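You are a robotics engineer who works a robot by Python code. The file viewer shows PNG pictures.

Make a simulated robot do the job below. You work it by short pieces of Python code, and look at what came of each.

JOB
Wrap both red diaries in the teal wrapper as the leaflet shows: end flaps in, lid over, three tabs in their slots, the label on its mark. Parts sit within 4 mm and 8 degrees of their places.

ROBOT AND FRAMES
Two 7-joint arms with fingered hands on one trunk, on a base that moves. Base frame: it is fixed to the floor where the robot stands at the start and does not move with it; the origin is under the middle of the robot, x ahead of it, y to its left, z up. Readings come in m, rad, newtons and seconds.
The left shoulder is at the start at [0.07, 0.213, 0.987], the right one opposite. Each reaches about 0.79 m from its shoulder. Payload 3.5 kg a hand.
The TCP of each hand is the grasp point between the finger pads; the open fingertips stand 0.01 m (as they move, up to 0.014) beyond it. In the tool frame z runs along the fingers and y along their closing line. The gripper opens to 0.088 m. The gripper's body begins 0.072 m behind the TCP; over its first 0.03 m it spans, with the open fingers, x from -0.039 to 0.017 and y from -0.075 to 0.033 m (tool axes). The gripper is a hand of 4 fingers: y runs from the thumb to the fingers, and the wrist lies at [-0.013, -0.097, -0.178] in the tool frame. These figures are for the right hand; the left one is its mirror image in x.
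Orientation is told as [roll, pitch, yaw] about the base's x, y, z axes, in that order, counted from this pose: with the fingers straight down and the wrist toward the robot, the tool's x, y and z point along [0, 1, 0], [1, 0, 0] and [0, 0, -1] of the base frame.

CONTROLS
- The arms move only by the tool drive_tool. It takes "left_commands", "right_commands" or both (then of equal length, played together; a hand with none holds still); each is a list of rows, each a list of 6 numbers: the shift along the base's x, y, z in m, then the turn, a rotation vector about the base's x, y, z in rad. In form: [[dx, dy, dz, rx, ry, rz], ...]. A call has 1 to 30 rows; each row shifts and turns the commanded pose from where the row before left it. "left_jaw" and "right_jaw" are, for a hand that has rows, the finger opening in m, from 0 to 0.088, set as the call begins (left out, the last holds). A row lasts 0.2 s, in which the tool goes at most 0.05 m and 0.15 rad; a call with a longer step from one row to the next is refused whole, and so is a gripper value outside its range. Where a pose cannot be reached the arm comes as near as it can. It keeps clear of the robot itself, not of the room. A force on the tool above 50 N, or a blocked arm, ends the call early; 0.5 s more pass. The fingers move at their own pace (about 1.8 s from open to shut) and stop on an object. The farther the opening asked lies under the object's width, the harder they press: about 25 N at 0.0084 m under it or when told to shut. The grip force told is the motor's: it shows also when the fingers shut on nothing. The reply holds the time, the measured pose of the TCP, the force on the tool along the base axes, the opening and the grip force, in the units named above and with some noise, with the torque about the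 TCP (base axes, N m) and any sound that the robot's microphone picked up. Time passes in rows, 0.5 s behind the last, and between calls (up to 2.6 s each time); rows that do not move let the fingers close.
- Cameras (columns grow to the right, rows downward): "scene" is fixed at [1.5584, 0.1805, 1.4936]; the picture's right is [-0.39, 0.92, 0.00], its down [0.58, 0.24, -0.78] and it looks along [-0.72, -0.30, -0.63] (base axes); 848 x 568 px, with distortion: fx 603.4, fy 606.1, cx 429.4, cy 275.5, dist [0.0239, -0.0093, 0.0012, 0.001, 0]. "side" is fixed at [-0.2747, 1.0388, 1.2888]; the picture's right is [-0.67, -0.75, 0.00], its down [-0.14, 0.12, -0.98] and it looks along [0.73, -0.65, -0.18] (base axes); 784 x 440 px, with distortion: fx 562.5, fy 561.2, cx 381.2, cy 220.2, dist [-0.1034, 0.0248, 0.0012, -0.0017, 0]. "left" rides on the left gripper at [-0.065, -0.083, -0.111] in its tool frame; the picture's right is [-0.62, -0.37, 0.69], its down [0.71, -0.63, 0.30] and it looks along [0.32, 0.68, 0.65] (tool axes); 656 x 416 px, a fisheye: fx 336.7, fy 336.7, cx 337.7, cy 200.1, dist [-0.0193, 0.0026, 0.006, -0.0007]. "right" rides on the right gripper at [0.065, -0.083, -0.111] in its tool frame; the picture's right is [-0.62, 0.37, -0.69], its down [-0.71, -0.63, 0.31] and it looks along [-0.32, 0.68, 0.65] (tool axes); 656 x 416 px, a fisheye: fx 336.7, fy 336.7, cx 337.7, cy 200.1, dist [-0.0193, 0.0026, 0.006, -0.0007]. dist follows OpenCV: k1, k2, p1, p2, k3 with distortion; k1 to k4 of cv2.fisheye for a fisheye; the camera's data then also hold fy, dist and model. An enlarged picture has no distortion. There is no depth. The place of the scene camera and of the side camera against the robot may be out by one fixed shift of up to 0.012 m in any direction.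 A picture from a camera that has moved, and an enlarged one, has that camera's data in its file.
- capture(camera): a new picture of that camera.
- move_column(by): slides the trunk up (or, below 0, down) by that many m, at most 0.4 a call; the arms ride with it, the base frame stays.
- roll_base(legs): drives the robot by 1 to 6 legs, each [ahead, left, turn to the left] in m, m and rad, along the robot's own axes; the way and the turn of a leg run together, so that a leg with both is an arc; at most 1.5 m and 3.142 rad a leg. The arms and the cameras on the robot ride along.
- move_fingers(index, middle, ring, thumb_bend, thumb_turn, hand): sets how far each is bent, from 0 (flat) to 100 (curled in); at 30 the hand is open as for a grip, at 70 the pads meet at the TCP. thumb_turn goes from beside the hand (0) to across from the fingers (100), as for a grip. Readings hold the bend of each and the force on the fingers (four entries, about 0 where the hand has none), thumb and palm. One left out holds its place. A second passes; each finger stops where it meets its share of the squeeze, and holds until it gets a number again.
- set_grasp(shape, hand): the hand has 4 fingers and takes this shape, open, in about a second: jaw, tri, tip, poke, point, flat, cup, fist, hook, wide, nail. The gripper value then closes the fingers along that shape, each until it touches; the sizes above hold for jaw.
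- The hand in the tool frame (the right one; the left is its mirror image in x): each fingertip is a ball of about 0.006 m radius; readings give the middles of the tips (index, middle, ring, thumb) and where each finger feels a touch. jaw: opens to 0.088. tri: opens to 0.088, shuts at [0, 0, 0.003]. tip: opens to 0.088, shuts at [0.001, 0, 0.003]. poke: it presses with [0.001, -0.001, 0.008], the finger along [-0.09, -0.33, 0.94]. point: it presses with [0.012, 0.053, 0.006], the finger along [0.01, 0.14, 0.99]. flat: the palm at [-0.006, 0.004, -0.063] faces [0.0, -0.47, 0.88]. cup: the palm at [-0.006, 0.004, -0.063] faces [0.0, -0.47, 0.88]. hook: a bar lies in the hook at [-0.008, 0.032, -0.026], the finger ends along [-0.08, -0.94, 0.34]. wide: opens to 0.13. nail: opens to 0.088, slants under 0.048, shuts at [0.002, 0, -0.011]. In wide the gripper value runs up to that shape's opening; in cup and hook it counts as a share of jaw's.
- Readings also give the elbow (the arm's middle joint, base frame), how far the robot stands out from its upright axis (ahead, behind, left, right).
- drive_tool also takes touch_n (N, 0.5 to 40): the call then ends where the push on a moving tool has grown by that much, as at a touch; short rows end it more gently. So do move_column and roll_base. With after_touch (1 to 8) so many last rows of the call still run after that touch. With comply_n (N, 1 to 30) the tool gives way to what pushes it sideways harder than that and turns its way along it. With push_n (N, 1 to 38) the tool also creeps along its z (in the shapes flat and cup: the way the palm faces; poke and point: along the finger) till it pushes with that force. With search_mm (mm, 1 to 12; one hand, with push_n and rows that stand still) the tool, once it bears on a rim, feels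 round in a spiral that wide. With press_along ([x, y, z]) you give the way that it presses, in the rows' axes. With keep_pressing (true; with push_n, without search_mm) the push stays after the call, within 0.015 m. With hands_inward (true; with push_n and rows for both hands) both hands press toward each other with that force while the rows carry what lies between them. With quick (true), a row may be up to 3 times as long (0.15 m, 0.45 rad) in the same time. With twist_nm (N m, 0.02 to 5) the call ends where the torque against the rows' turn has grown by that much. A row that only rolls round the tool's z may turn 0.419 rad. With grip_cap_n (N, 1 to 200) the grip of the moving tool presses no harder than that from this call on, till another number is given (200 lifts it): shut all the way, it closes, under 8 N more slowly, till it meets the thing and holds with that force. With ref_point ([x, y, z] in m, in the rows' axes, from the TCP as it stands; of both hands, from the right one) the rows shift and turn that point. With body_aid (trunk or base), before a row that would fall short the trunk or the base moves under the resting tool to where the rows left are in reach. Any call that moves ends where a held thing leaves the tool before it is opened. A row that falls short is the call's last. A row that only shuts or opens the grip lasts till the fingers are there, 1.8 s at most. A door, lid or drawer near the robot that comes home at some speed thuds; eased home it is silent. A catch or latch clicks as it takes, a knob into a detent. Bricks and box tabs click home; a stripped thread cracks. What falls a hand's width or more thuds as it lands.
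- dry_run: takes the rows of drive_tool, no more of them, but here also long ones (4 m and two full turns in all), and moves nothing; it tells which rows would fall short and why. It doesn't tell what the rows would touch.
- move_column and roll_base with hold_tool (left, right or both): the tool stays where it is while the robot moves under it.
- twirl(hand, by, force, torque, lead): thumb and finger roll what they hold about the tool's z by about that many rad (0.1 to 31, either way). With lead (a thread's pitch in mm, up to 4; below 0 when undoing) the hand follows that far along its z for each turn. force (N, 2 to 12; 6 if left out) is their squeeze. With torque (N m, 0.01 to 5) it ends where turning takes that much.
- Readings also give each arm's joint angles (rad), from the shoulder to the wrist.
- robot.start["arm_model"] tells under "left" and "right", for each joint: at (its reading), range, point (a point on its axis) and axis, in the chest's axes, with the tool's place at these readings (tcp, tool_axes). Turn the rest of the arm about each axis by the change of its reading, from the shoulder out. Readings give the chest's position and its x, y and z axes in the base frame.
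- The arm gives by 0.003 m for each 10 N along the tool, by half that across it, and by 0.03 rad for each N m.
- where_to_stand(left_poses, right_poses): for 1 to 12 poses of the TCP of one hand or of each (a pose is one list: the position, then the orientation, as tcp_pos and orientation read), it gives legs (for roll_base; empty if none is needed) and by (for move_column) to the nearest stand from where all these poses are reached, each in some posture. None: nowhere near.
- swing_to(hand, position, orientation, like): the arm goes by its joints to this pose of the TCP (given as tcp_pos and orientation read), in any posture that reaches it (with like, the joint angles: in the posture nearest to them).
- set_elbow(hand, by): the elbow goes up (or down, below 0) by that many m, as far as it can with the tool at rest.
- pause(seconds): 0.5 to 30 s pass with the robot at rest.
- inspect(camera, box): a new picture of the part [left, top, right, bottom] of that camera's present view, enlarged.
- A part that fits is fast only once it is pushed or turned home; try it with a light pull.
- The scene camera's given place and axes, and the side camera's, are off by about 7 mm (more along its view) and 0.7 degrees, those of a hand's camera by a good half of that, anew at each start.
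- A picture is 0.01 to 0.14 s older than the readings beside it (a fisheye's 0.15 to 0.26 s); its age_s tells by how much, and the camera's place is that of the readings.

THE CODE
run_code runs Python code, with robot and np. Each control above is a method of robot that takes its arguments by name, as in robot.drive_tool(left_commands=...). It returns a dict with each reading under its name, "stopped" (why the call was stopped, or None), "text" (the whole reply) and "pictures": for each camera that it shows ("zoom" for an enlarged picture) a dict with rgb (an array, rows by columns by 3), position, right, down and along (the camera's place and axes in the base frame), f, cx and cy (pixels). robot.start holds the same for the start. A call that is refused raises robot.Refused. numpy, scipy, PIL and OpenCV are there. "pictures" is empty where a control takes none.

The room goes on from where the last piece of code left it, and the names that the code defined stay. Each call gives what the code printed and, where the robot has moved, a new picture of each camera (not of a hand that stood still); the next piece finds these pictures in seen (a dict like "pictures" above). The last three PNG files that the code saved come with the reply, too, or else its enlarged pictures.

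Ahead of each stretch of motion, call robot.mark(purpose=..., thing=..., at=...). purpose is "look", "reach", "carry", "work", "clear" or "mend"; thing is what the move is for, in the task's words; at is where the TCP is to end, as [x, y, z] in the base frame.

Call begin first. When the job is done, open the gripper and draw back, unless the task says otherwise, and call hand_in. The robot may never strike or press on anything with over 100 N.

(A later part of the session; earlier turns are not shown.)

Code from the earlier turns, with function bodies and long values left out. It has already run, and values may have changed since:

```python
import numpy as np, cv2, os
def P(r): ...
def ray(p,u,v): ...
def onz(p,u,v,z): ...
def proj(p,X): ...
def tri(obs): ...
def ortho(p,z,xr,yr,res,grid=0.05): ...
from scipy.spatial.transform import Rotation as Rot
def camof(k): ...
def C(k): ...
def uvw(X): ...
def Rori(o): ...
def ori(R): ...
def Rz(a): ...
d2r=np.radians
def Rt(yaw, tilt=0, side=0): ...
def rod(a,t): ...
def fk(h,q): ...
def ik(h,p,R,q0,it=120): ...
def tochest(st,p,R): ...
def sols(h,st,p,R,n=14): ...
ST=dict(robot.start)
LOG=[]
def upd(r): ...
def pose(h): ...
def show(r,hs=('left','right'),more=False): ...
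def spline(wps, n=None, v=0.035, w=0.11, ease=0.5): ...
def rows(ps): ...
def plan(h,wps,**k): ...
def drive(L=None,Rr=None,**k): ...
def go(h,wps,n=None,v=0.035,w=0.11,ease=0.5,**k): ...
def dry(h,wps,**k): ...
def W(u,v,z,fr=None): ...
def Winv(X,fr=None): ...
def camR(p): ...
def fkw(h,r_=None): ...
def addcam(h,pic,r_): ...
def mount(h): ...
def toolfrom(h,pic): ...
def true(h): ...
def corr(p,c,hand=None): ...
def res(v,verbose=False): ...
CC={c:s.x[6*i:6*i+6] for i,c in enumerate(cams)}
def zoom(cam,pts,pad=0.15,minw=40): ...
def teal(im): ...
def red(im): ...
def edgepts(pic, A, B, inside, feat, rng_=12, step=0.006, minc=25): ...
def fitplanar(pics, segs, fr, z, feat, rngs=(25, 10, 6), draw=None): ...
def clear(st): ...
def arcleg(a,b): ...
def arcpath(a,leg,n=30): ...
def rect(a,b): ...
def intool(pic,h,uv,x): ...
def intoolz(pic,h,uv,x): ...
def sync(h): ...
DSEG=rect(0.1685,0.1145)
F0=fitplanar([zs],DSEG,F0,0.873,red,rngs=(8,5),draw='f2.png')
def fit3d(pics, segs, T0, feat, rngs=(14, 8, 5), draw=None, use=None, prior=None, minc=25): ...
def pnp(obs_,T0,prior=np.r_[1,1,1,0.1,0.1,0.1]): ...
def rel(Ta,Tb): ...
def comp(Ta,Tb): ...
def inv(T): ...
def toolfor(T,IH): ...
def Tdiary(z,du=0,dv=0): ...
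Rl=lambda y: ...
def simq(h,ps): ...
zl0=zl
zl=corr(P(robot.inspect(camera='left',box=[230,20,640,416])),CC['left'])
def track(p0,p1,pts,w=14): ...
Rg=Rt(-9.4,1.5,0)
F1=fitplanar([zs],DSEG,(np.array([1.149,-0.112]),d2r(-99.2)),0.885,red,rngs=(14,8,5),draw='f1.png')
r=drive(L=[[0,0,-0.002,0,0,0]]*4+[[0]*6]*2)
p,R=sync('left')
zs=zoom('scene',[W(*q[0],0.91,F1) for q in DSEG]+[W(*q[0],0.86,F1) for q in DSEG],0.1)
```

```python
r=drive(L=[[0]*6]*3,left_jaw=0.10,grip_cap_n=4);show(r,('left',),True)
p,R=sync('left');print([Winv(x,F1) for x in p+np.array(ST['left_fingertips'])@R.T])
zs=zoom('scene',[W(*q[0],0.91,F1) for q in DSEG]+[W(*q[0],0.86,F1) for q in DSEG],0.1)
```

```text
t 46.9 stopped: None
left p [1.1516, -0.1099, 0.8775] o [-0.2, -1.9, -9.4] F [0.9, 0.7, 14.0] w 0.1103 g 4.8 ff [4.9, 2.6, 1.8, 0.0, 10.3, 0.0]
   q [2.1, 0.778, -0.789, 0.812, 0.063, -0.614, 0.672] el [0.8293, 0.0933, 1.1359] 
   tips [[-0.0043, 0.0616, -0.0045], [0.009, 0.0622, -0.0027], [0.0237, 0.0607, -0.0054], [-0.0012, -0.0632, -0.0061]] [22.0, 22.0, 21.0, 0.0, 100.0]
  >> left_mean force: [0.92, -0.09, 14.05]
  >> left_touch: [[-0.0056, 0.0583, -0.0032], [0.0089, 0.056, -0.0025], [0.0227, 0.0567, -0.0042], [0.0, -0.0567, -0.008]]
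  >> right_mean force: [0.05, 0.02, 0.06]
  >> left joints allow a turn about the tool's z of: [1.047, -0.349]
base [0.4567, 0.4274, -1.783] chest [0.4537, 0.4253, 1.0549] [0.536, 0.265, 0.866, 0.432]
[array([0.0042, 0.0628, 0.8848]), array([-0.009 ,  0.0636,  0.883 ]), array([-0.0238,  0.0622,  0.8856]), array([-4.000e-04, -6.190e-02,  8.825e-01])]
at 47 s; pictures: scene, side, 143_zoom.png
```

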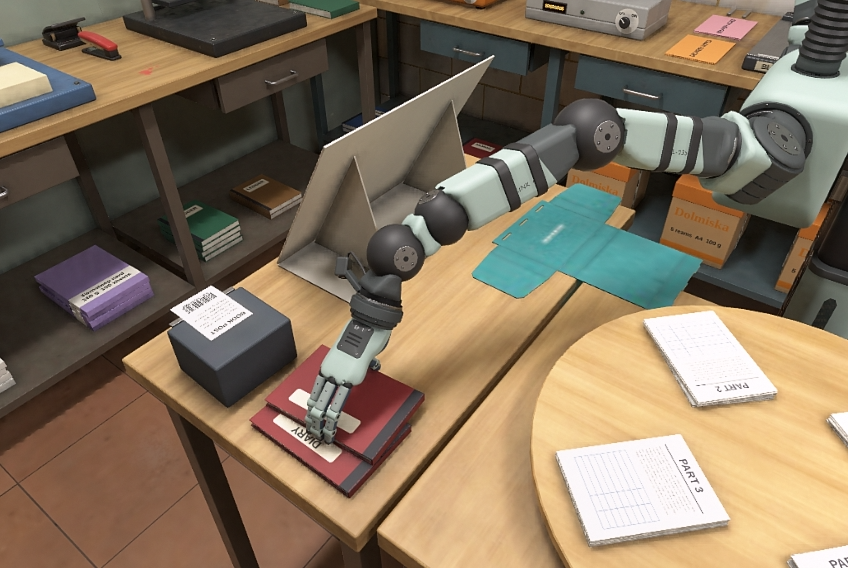

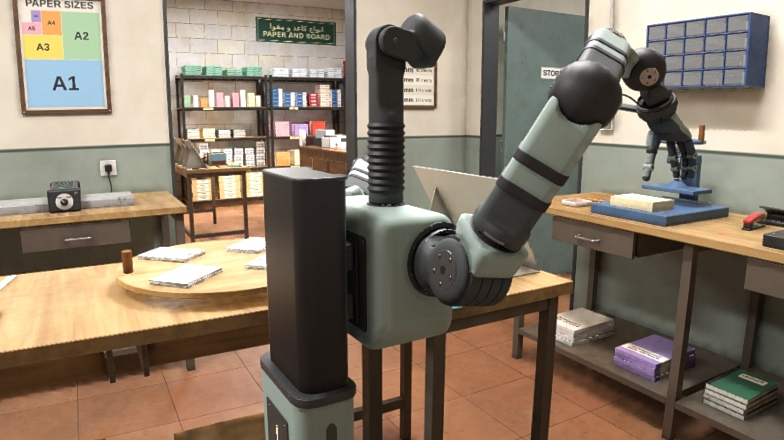

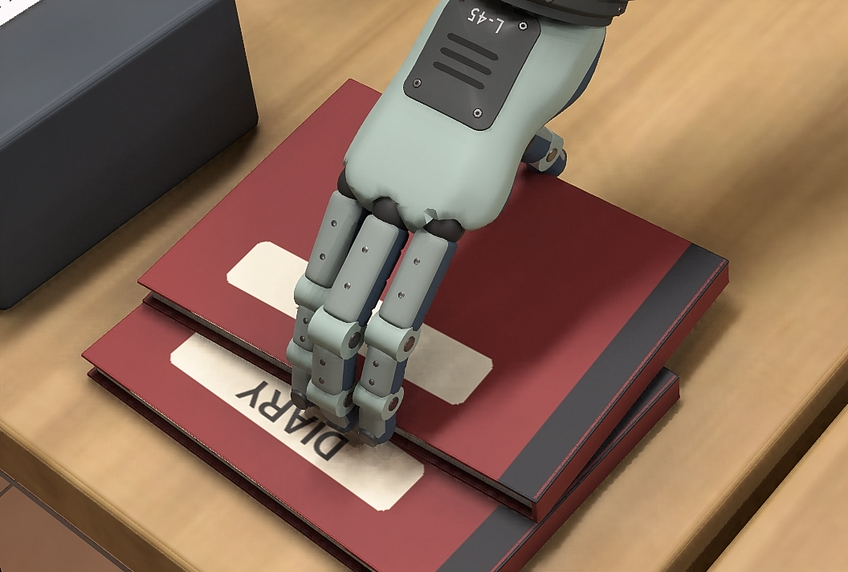

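```python
r=drive(L=[[0]*6]*2,left_jaw=0.116);show(r,('left',),True)
p,R=sync('left');print([Winv(x,F1) for x in p+np.array(ST['left_fingertips'])@R.T])
```

```text
t 49.8 stopped: None
left p [1.1521, -0.1118, 0.8799] o [-0.2, -1.9, -9.4] F [-1.2, -0.5, 0.4] w 0.1159 g 0.0 ff [0.0, 0.0, 0.0, 0.1, 0.3, 0.1]
   q [2.112, 0.773, -0.796, 0.819, 0.066, -0.616, 0.668] el [0.8285, 0.0935, 1.1369] 
   tips [[-0.0047, 0.0637, -0.0065], [0.0087, 0.0648, -0.0049], [0.0233, 0.0639, -0.0077], [-0.001, -0.065, -0.007]] [19.0, 20.0, 18.0, 0.0, 100.0]
  >> left_mean force: [-0.32, 0.62, 0.53]
  >> left_touch: [-, -, -, [0.0003, -0.0577, -0.0054]]
  >> right_mean force: [0.15, -0.1, 0.24]
  >> left joints allow a turn about the tool's z of: [1.047, -0.349]
base [0.4567, 0.4274, -1.783] chest [0.4569, 0.4235, 1.056] [0.536, 0.265, 0.87, 0.429]
[array([0.0054, 0.0678, 0.8874]), array([-0.008 ,  0.0691,  0.8858]), array([-0.0226,  0.0683,  0.8885]), array([ 2.000e-04, -6.080e-02,  8.839e-01])]
at 50 s; pictures: scene, left, side
```

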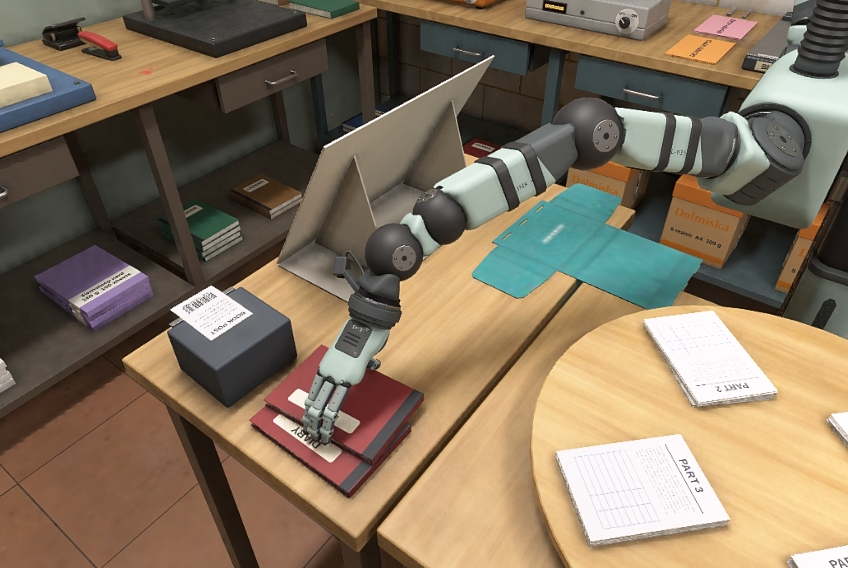

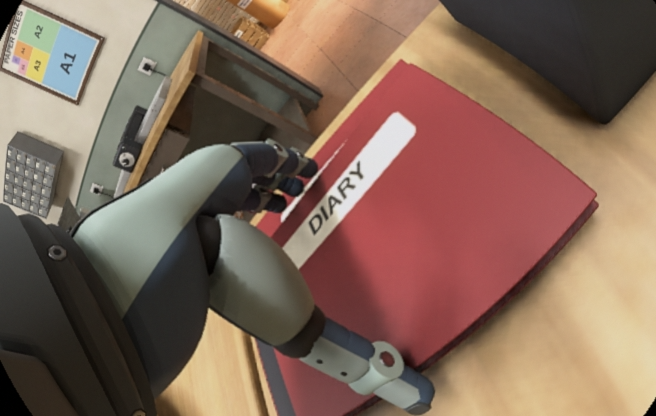

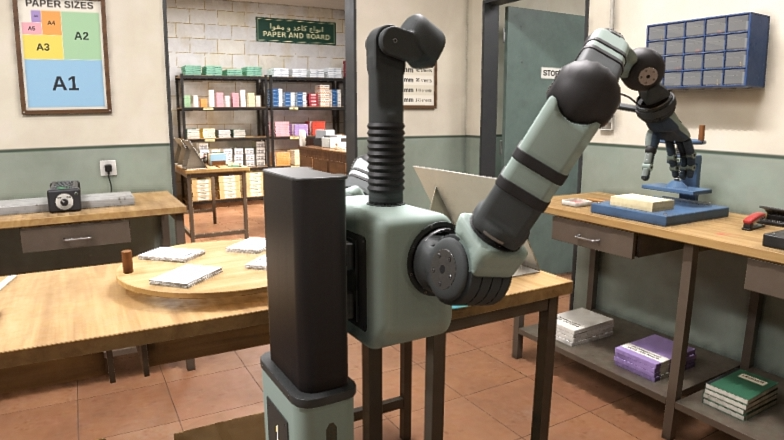

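```python
Rx=Rot.from_rotvec(d2r(1.0)*np.array([np.sin(d2r(9.4)),np.cos(d2r(9.4)),0])).as_rotvec()
rw=[[-0.0008,0.0002,-0.002,*(Rx/2)]]*2+[[0,0,-0.002,0,0,0]]*3+[[0]*6]*2
r=drive(L=rw);show(r,('left',),True)
p,R=sync('left');print([Winv(x,F1) for x in p+np.array(ST['left_fingertips'])@R.T])
```

```text
t 51.2 stopped: None
left p [1.1506, -0.1099, 0.8691] o [-0.2, -1.1, -9.4] F [1.4, 0.0, 15.9] w 0.1192 g 3.9 ff [4.8, 4.2, 1.7, 0.1, 8.4, 0.2]
   q [2.08, 0.791, -0.768, 0.799, 0.061, -0.618, 0.672] el [0.831, 0.0924, 1.1314] 
   tips [[-0.005, 0.0652, -0.0084], [0.0097, 0.0645, -0.0072], [0.0233, 0.0639, -0.0077], [-0.0014, -0.0659, -0.0082]] [19.0, 20.0, 19.0, 0.0, 100.0]
  >> left_mean force: [1.25, -0.17, 14.95]
  >> left_touch: [[-0.0068, 0.0587, -0.0152], [0.0097, 0.0677, -0.001], [0.0249, 0.0588, -0.015], [-0.0005, -0.0556, -0.0142]]
  >> right_mean force: [-0.41, -0.56, 0.34]
  >> left joints allow a turn about the tool's z of: [1.047, -0.349]
base [0.4567, 0.4274, -1.783] chest [0.4534, 0.4268, 1.0557] [0.536, 0.265, 0.868, 0.432]
[array([0.0043, 0.0643, 0.8793]), array([-0.0104,  0.0638,  0.8781]), array([-0.024 ,  0.0633,  0.8785]), array([-0.0009, -0.0668,  0.8766])]
at 51 s; pictures: scene, left, side
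```

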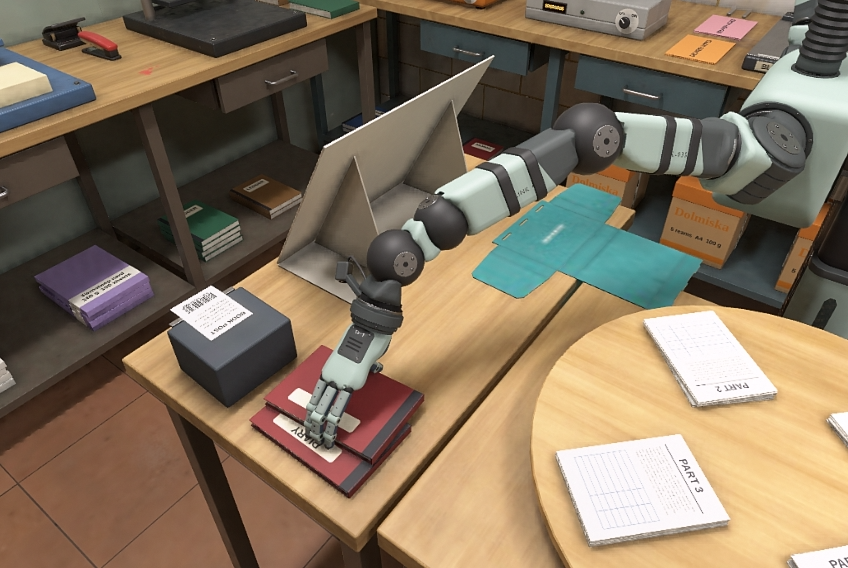

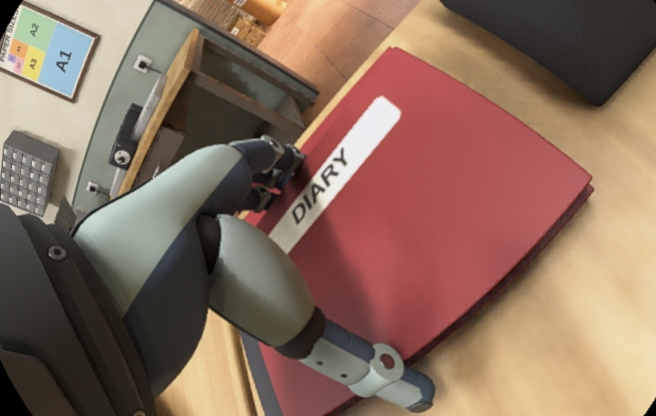

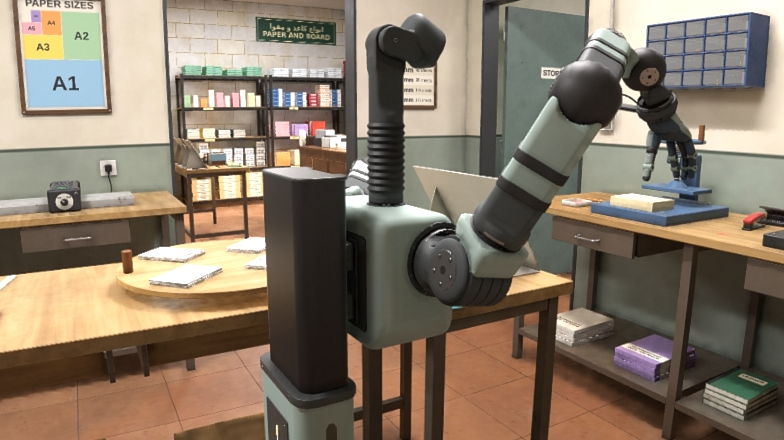

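```python
r=drive(L=[[0]*6]*2+[[0,0,0.002,0,0,0]]*3+[[0]*6],left_jaw=0.10,grip_cap_n=14);show(r,('left',),True)
p,R=sync('left');print([Winv(x,F1) for x in p+np.array(ST['left_fingertips'])@R.T])
```

```text
t 52.6 stopped: None
left p [1.1516, -0.11, 0.8695] o [0.1, -1.0, -9.2] F [0.0, -0.3, 7.9] w 0.1176 g 4.5 ff [5.0, 3.5, 0.2, 0.0, 5.8, 0.0]
   q [2.089, 0.787, -0.775, 0.805, 0.063, -0.625, 0.67] el [0.8304, 0.0915, 1.1365] 
   tips [[-0.0054, 0.0652, -0.0066], [0.0104, 0.0647, -0.0063], [0.0229, 0.0636, -0.0089], [-0.0001, -0.0661, -0.0087]] [19.0, 20.0, 18.0, 0.0, 100.0]
  >> left_touch: [[-0.0055, 0.059, -0.0143], [0.0076, 0.068, -0.0005], -, [0.0011, -0.0554, -0.0134]]
  >> left joints allow a turn about the tool's z of: [1.047, -0.349]
base [0.4567, 0.4274, -1.783] chest [0.4553, 0.4251, 1.055] [0.536, 0.265, 0.868, 0.43]
[array([0.0047, 0.0673, 0.8777]), array([-0.0111,  0.067 ,  0.8773]), array([-0.0237,  0.066 ,  0.8799]), array([-0.0021, -0.064 ,  0.878 ])]
at 53 s; pictures: scene, side
```

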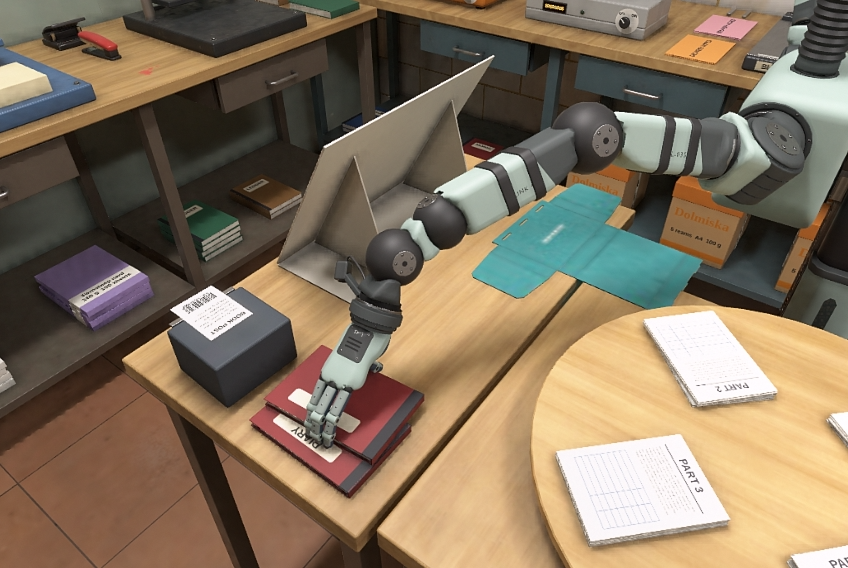

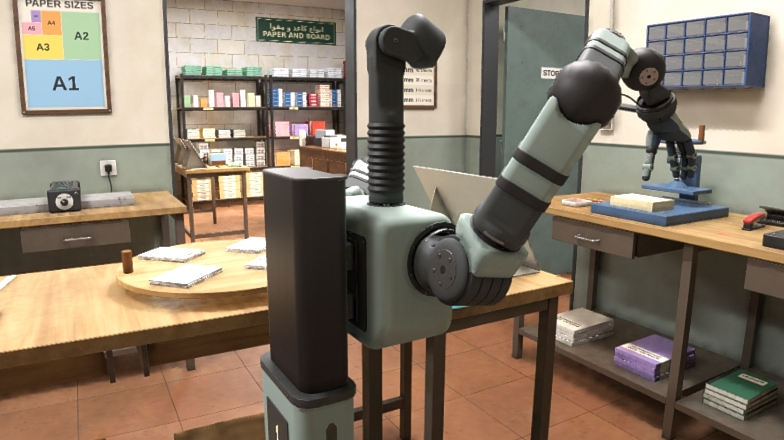

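```python
robot.mark(purpose='carry',thing='top red diary',at=W(0,0.072,0.868).tolist())
r=drive(L=[[0,0,0.002,0,0,0]]*3+[[0,0,0.0015,0,0,0]]*6+[[0,0,0.003,0,0,0]]*2+[[0]*6]*2);show(r,('left',),True)
p,R=sync('left');print([Winv(x,F1) for x in p+np.array(ST['left_fingertips'])@R.T])
zs=zoom('scene',[W(*q[0],0.91,F1) for q in DSEG]+[W(*q[0],0.86,F1) for q in DSEG],0.1)
zl=corr(P(robot.inspect(camera='left',box=[230,20,640,416])),CC['left'])
```

```text
t 55.6 stopped: stopped in row 13 (left hand): the held thing left the tool; the commanded pose is now the measured one
left p [1.1513, -0.1088, 0.887] o [0.0, -0.5, -9.5] F [1.5, -0.9, 2.4] w 0.1006 g 14.0 ff [2.1, 0.0, 0.0, 0.1, 1.8, 0.0]
   q [2.142, 0.775, -0.805, 0.813, 0.063, -0.653, 0.649] el [0.829, 0.0914, 1.1438] 
   tips [[-0.0047, 0.0509, 0.0014], [0.008, 0.0534, -0.001], [0.0227, 0.0577, -0.0045], [-0.0003, -0.0452, 0.0006]] [31.0, 28.0, 24.0, 36.0, 99.0]
  >> left_mean force: [-0.05, 0.09, 0.33]
  >> left_touch: [[-0.0053, 0.0463, -0.0019], -, -, [-0.0011, -0.0462, 0.0067]]
  >> right_mean force: [0.07, -0.17, 0.64]
  >> left joints allow a turn about the tool's z of: [1.047, -0.349]
  >> stopped in row 13 (left hand): the held thing left the tool; the commanded pose is now the measured one
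base [0.4567, 0.4274, -1.783] chest [0.4566, 0.4238, 1.0557] [0.536, 0.265, 0.86, 0.429]
[array([0.0029, 0.0514, 0.8864]), array([-0.0097,  0.054 ,  0.8888]), array([-0.0244,  0.0585,  0.8924]), array([-0.0026, -0.0446,  0.8864])]
at 56 s; pictures: scene, left, side, 157_zoom.png, 158_zoom.png
```

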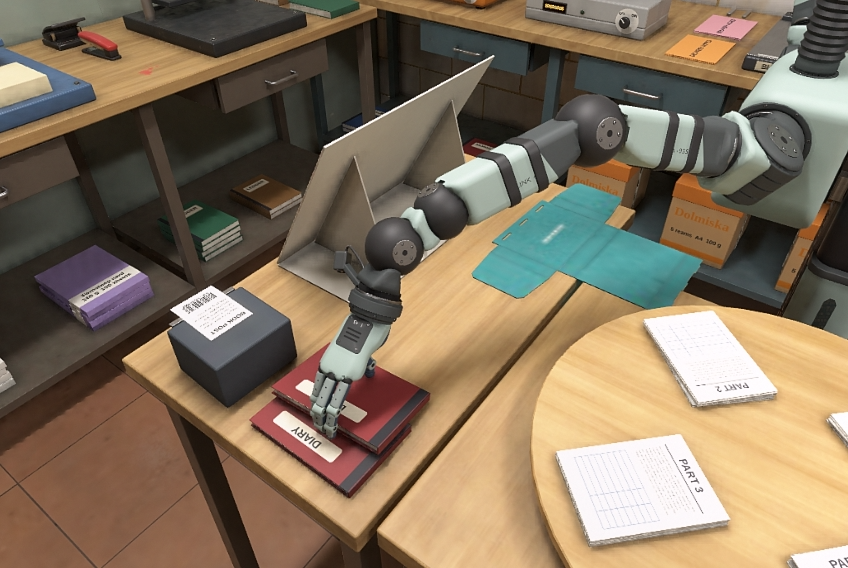

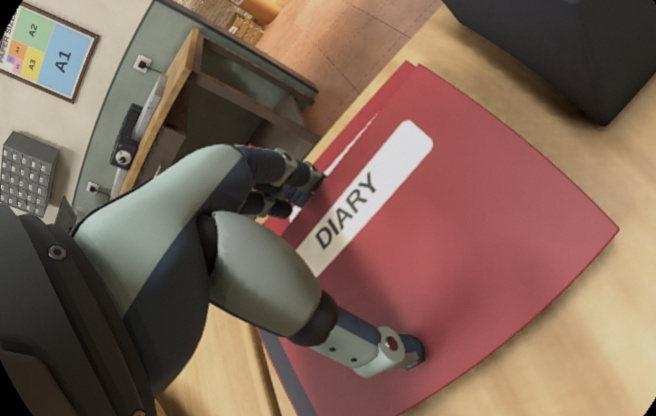

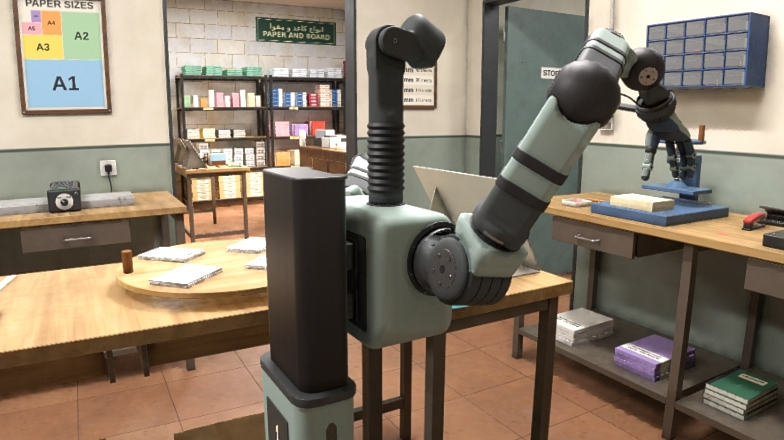

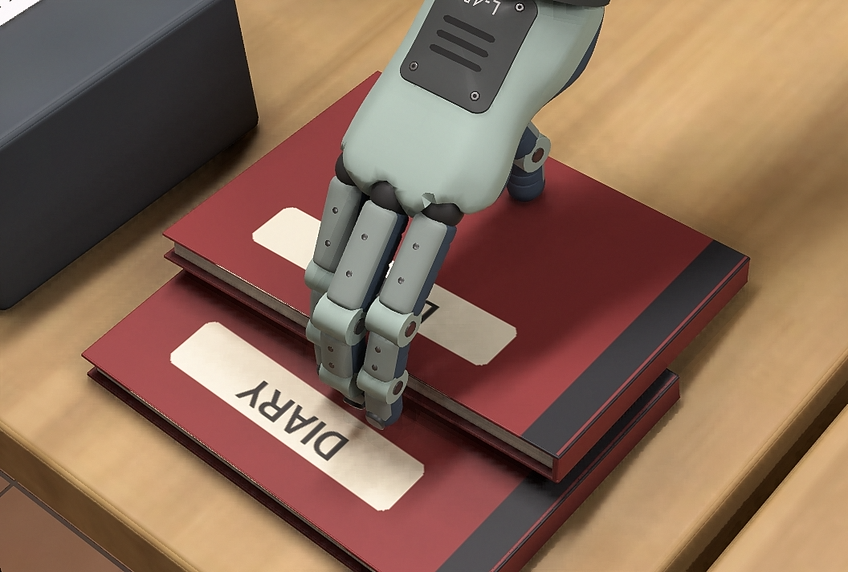

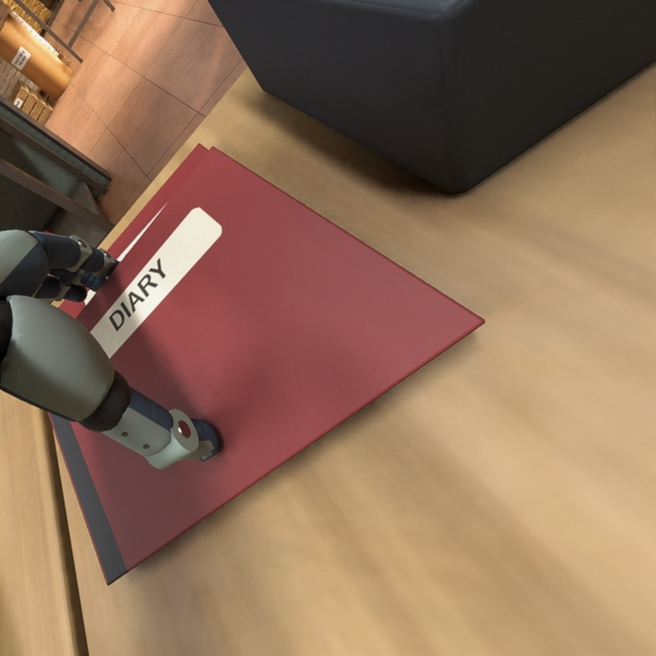

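```python
robot.mark(purpose='mend',thing='top red diary',at=[1.135,-0.106,0.897])
p,R=sync('left')
r=go('left',[(p+[0,0,0.006],R),(p+[-0.012,0.002,0.012],Rt(-9,-3.2,0))],n=5,left_jaw=0.13);show(r,('left',),True)
zs=zoom('scene',[W(*q[0],0.91,F1) for q in DSEG]+[W(*q[0],0.86,F0) for q in DSEG],0.25)
zl=corr(P(robot.inspect(camera='left',box=[230,20,640,416])),CC['left'])
```

```text
t 57.1 stopped: None
left p [1.1391, -0.1071, 0.8984] o [-0.1, 3.0, -8.8] F [-0.1, -0.8, -0.2] w 0.1289 g 0.1 ff [0.0, 0.0, 0.0, 0.0, 0.0, 0.0]
   q [2.192, 0.768, -0.812, 0.817, 0.056, -0.73, 0.637] el [0.8277, 0.101, 1.1524] 
   tips [[-0.0042, 0.0706, -0.0114], [0.0092, 0.0709, -0.0114], [0.0228, 0.0712, -0.0145], [-0.0001, -0.0705, -0.0128]] [13.0, 15.0, 12.0, 0.0, 100.0]
  >> left joints allow a turn about the tool's z of: [1.047, -0.349]
base [0.4567, 0.4274, -1.783] chest [0.4565, 0.4237, 1.0557] [0.536, 0.265, 0.863, 0.429]
at 57 s; pictures: scene, left, side, 163_zoom.png, 164_zoom.png
```

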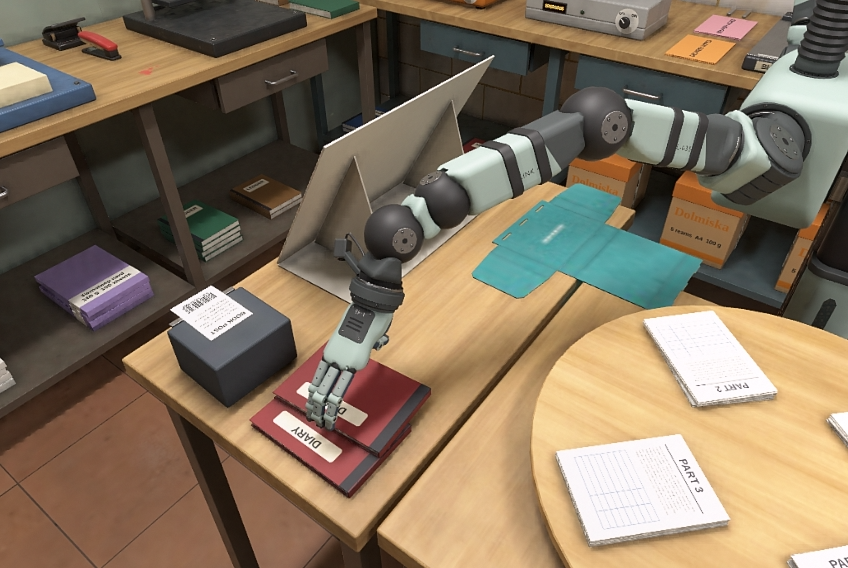

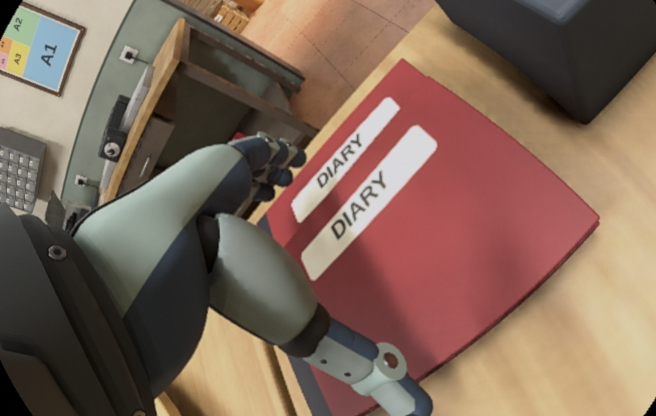

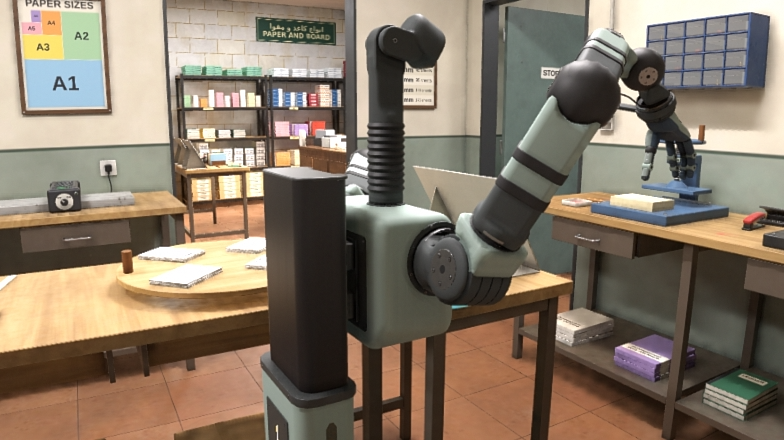

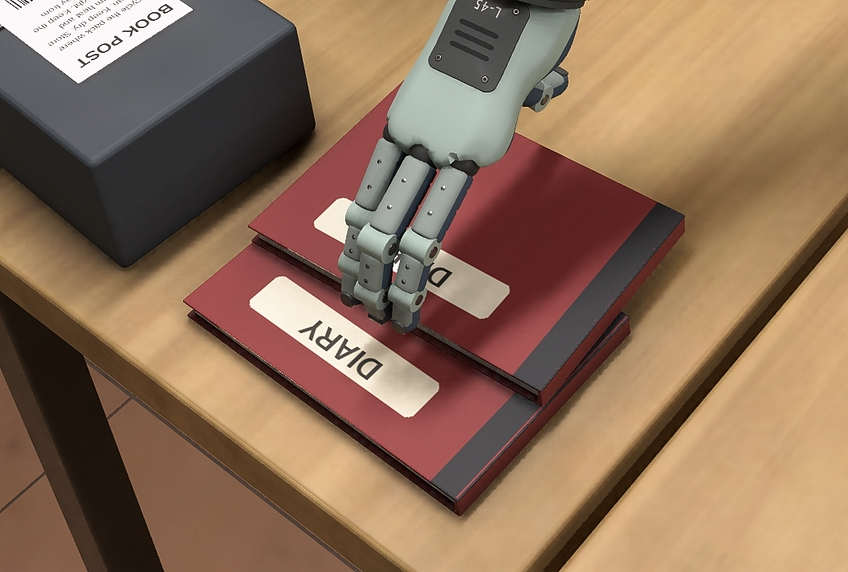

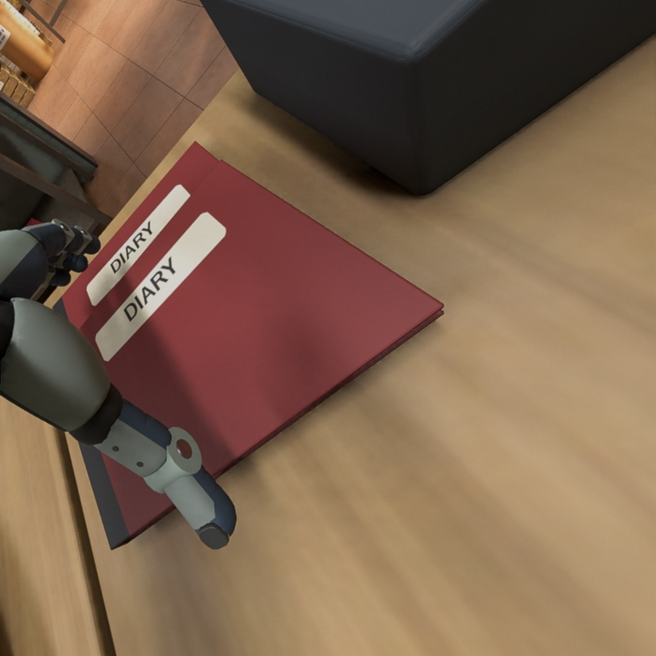

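```python
a,b=0.08425,0.05725
T=pnp([(zs,(a,b,0),(247,226)),(zs,(-a,b,0),(539,393)),(zs,(-a,-b,0),(684,215))],(np.r_[1.137,-0.108,0.8845],Rz(F1[1])),prior=np.r_[1,1,3000,300,300,0.1])
F1=fitplanar([zs],DSEG,(T[0][:2],Rot.from_matrix(T[1]).as_euler('xyz')[2]),0.8845,red,rngs=(6,4))
F1l=fitplanar([zl],DSEG[:2],F1,0.8845,red,rngs=(20,8,4))
def avgpose(h):
    p1,R=true(h);return (p1+np.array(ST[h+'_tcp_pos'])+fkw(h)[0]+FKO[h])/3,R
d=[np.array(r_['left_tcp_pos'])-fkw('left',r_)[0] for r_ in LOG[-16:]];FKO={'left':np.mean(d,0),'right':np.zeros(3)};print(FKO,np.std(d,0))
p,R=avgpose('left');print(p,Winv(p,F1))
yaw=np.degrees(F1[1])+90
G=W(-0.002,-0.0035,0.8725,F1);Rg=Rt(yaw,-3.2,0);print(G,yaw)
ST['left_tcp_pos']=p.tolist()
r=go('left',[(G+[0,0,0.016],Rg),(G,Rg)],n=6,touch_n=3);show(r,('left',),True)
p,R=avgpose('left');print([Winv(x,F1) for x in p+np.array(ST['left_fingertips'])@R.T])
```

```text
pnp [ 1.136  -0.1076  0.8845] [-6.000e-02 -3.000e-02 -9.946e+01] [ 0.2  0.3  0.1 -0.7 -0.2  0.7]
fit [ 1.1355 -0.108 ] -99.47 n 54 med 0.07 per edge {0: (17, 0.1), 1: (19, -0.0), 2: (18, 0.1)}
fit [ 1.1354 -0.111 ] -98.98 n 42 med 0.03 per edge {0: (23, 0.0), 1: (19, 0.0)}
{'left': array([-0.00132107, -0.00178707, -0.00051278]), 'right': array([0., 0., 0.])} [0.00109538 0.00059206 0.00062851]
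[ 1.13837561 -0.10730408  0.89850761] [-0.0012  0.0027  0.8985]
[ 1.13235934 -0.10547423  0.8725    ] -9.46574639004028
t 58.8 stopped: None
left p [1.1322, -0.1049, 0.8716] o [0.1, 3.6, -9.5] F [0.3, 0.2, 0.3] w 0.1289 g 0.0 ff [0.1, 0.1, 0.0, 0.1, 0.0, 0.0]
   q [2.169, 0.768, -0.784, 0.878, 0.054, -0.66, 0.642] el [0.8279, 0.097, 1.1512] 
   tips [[-0.0042, 0.0706, -0.0114], [0.0092, 0.0709, -0.0114], [0.0228, 0.0712, -0.0145], [-0.0001, -0.0705, -0.0128]] [13.0, 15.0, 12.0, 0.0, 100.0]
  >> left joints allow a turn about the tool's z of: [1.047, -0.349]
base [0.4567, 0.4274, -1.783] chest [0.4566, 0.4236, 1.0557] [0.536, 0.265, 0.856, 0.429]
[array([0.0021, 0.0672, 0.879 ]), array([-0.0113,  0.0675,  0.879 ]), array([-0.0249,  0.068 ,  0.8821]), array([-0.0024, -0.0736,  0.8892])]
at 59 s; pictures: scene, left, side
```

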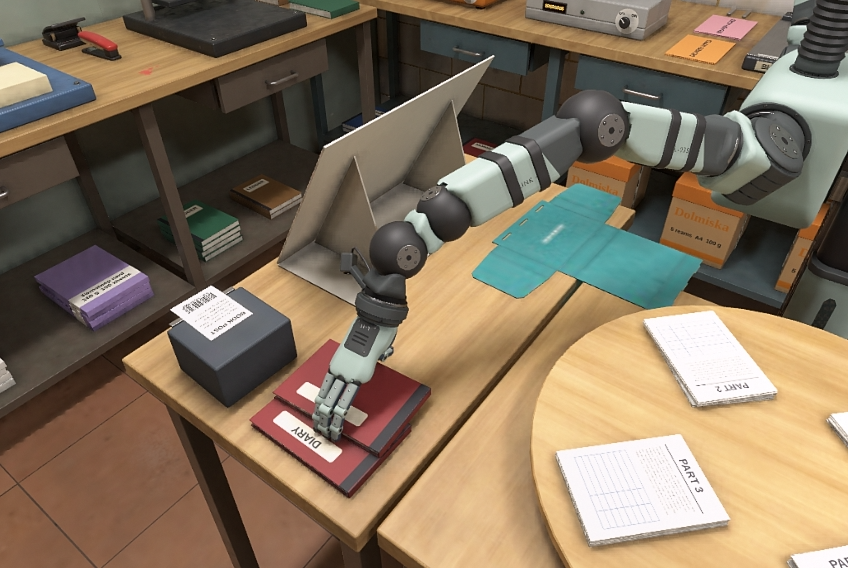

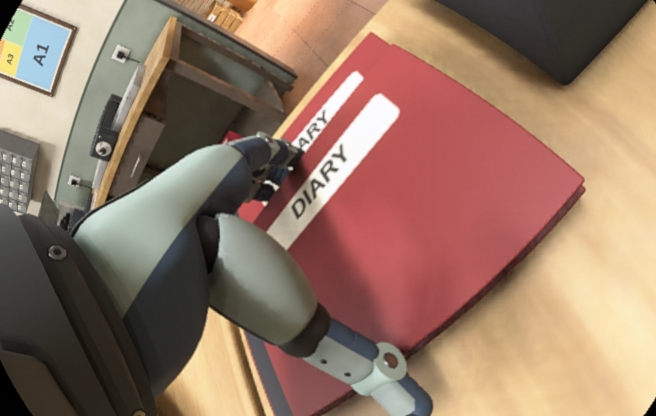

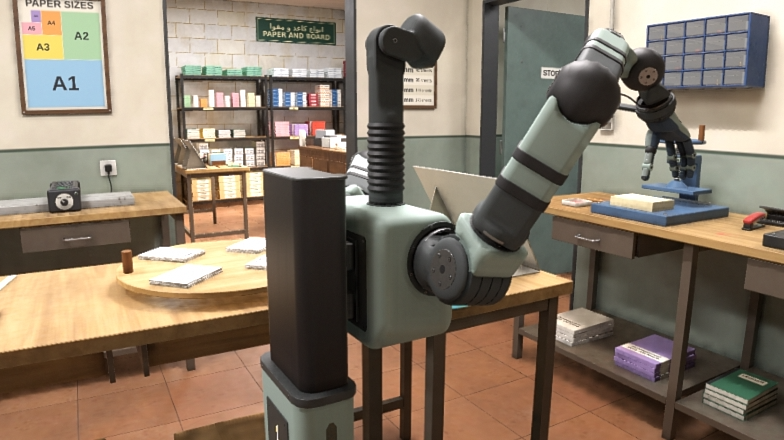

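```python
r=drive(L=[[-0.0015,0.0003,0,0,0,0]]+[[0]*6]*3,left_jaw=0.10,grip_cap_n=10);show(r,('left',),True)
p,R=avgpose('left');print([Winv(x,F1) for x in p+np.array(ST['left_fingertips'])@R.T])
zs=zoom('scene',[W(*q[0],0.91,F1) for q in DSEG]+[W(*q[0],0.86,F1) for q in DSEG],0.15)
zl=corr(P(robot.inspect(camera='left',box=[230,20,640,416])),CC['left'])
```

```text
t 60.1 stopped: None
left p [1.1329, -0.1058, 0.8756] o [-0.1, 2.5, -9.7] F [1.6, -0.3, 5.4] w 0.119 g 7.1 ff [0.6, 5.0, 1.3, 0.1, 2.9, 0.0]
   q [2.171, 0.757, -0.791, 0.887, 0.061, -0.646, 0.642] el [0.8262, 0.0945, 1.1535] 
   tips [[-0.0057, 0.0626, -0.0072], [0.0095, 0.063, -0.0036], [0.0231, 0.0619, -0.0074], [-0.0003, -0.0628, -0.0063]] [20.0, 21.0, 20.0, 0.0, 100.0]
  >> left_mean force: [2.15, 0.12, 4.92]
  >> left_touch: [[-0.0049, 0.0569, -0.0119], [0.0084, 0.0652, 0.0014], [0.0226, 0.0574, -0.0088], [0.0, -0.0573, -0.0032]]
  >> right_mean force: [-0.1, -0.22, -0.22]
  >> left joints allow a turn about the tool's z of: [1.047, -0.524]
base [0.4567, 0.4274, -1.783] chest [0.4561, 0.4248, 1.0554] [0.536, 0.265, 0.849, 0.43]
[array([0.004 , 0.0598, 0.8805]), array([-0.0112,  0.0601,  0.8769]), array([-0.0248,  0.0592,  0.8807]), array([-0.0019, -0.0655,  0.8851])]
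at 60 s; pictures: scene, left, side, 173_zoom.png, 174_zoom.png
```

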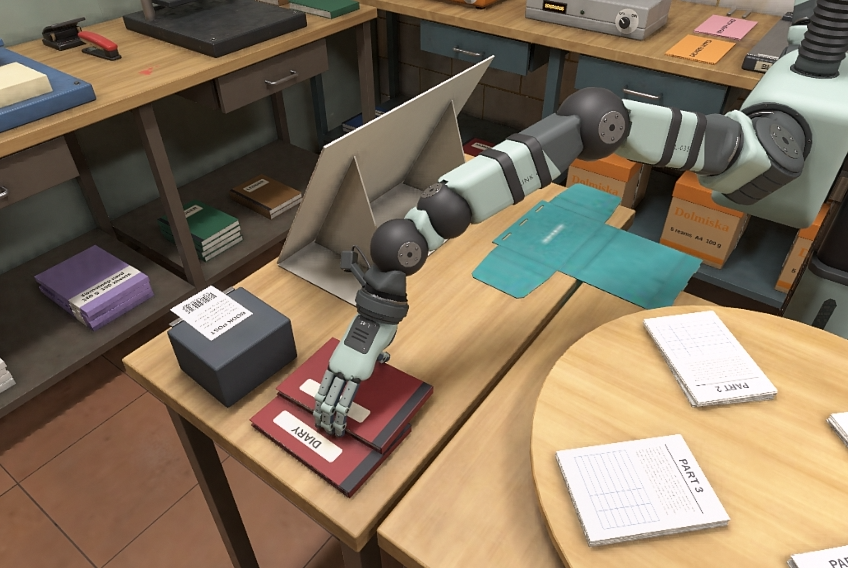

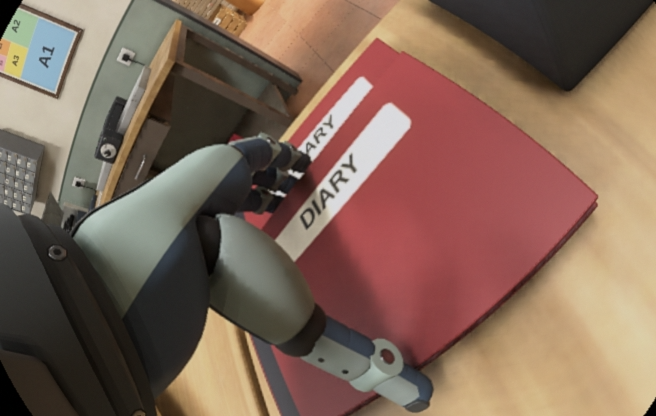

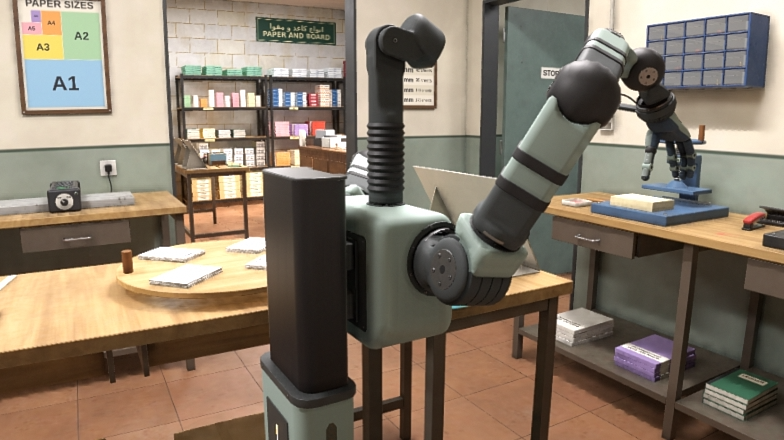

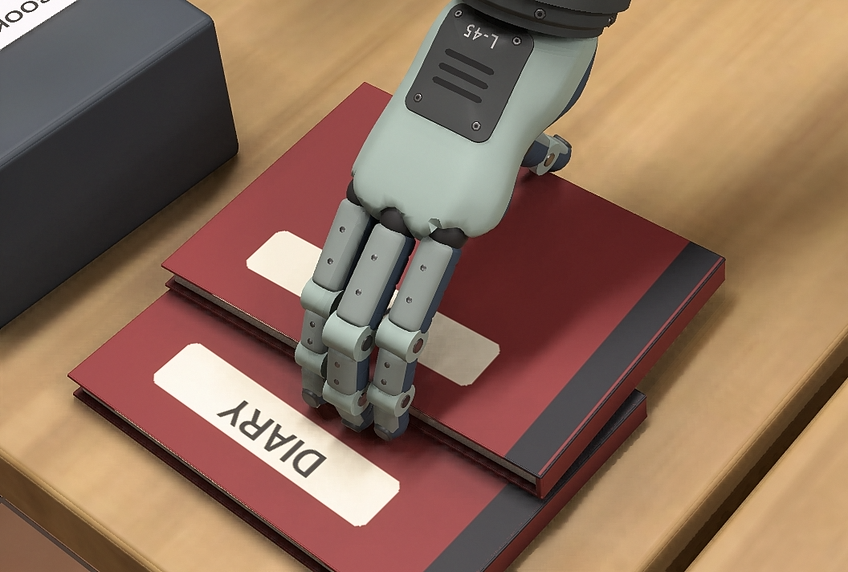

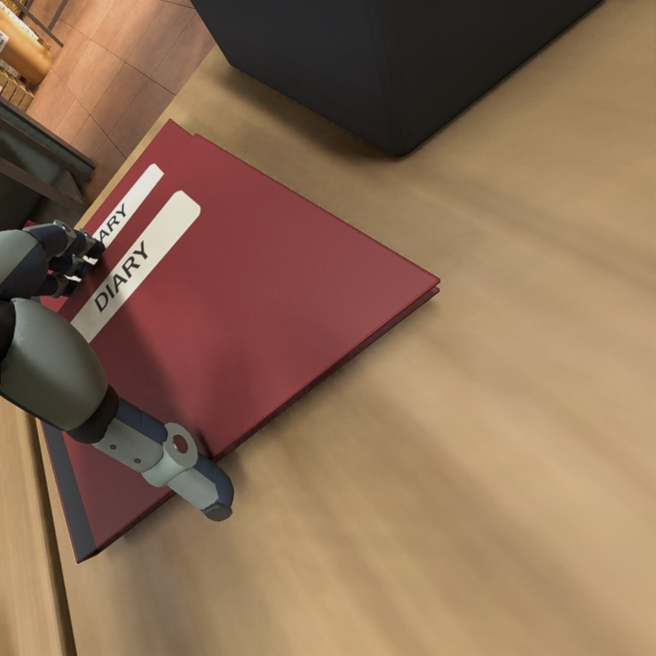

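```python
p,R=avgpose('left')
Rg=Rt(yaw,0,0)
q1=W(-0.002,-0.012,0.8705,F1);q2=W(-0.003,-0.097,0.8705,F1)
robot.mark(purpose='mend',thing='top red diary',at=q2.tolist())
r=go('left',[(W(-0.002,-0.003,0.872,F1),Rg)],n=2,left_jaw=0.126);show(r,('left',))
p,R=avgpose('left');print(p);ST['left_tcp_pos']=p.tolist()
r=go('left',[(q1,Rg),(q2,Rg)],n=10);show(r,('left',),True)
p,R=avgpose('left');print([Winv(x,F1) for x in p+np.array(ST['left_fingertips'])@R.T])
F1g=(W(0,-0.093,0,F1)[:2],F1[1])
zs=zoom('scene',[W(*q[0],0.90,F1g) for q in DSEG]+[W(*q[0],0.86,F0) for q in DSEG],0.1)
```

```text
t 61.0 stopped: None
left p [1.1311, -0.1059, 0.8703] o [0.1, 0.5, -9.8] F [-1.5, 0.8, 2.8] w 0.1188 g 0.2 ff [0.1, 2.3, 0.1, 0.0, 0.5, 0.1]
  >> left_touch: [-, [0.008, 0.0692, -0.0015], -, [0.0031, -0.0558, -0.0076]]
  >> left joints allow a turn about the tool's z of: [1.222, -0.524]
[ 1.13019943 -0.10627819  0.87147249]
t 64.2 stopped: None
left p [1.0419, -0.0871, 0.8685] o [0.2, 0.3, -9.3] F [-0.1, 0.5, -0.2] w 0.1234 g 0.0 ff [0.3, 0.6, 0.0, 0.0, 0.0, 0.0]
   q [2.34, 0.475, -0.789, 1.463, 0.18, -0.351, 0.728] el [0.7567, 0.0922, 1.2157] 
   tips [[-0.0053, 0.0656, -0.0089], [0.0097, 0.0662, -0.0068], [0.0236, 0.0664, -0.0102], [0.0006, -0.0643, -0.0083]] [18.0, 19.0, 17.0, 0.0, 100.0]
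  >> left_touch: [[-0.0042, 0.0629, -0.0045], [0.0094, 0.0616, -0.0054], -, -]
  >> left joints allow a turn about the tool's z of: [2.094, -1.222]
base [0.4567, 0.4274, -1.783] chest [0.4571, 0.4249, 1.0555] [0.536, 0.265, 0.758, 0.429]
[array([-2.000e-04, -3.060e-02,  8.764e-01]), array([-0.0152, -0.03  ,  0.8743]), array([-0.0291, -0.0298,  0.8778]), array([-0.0061, -0.1605,  0.8765])]
at 64 s; pictures: scene, left, side, 182_zoom.png
```

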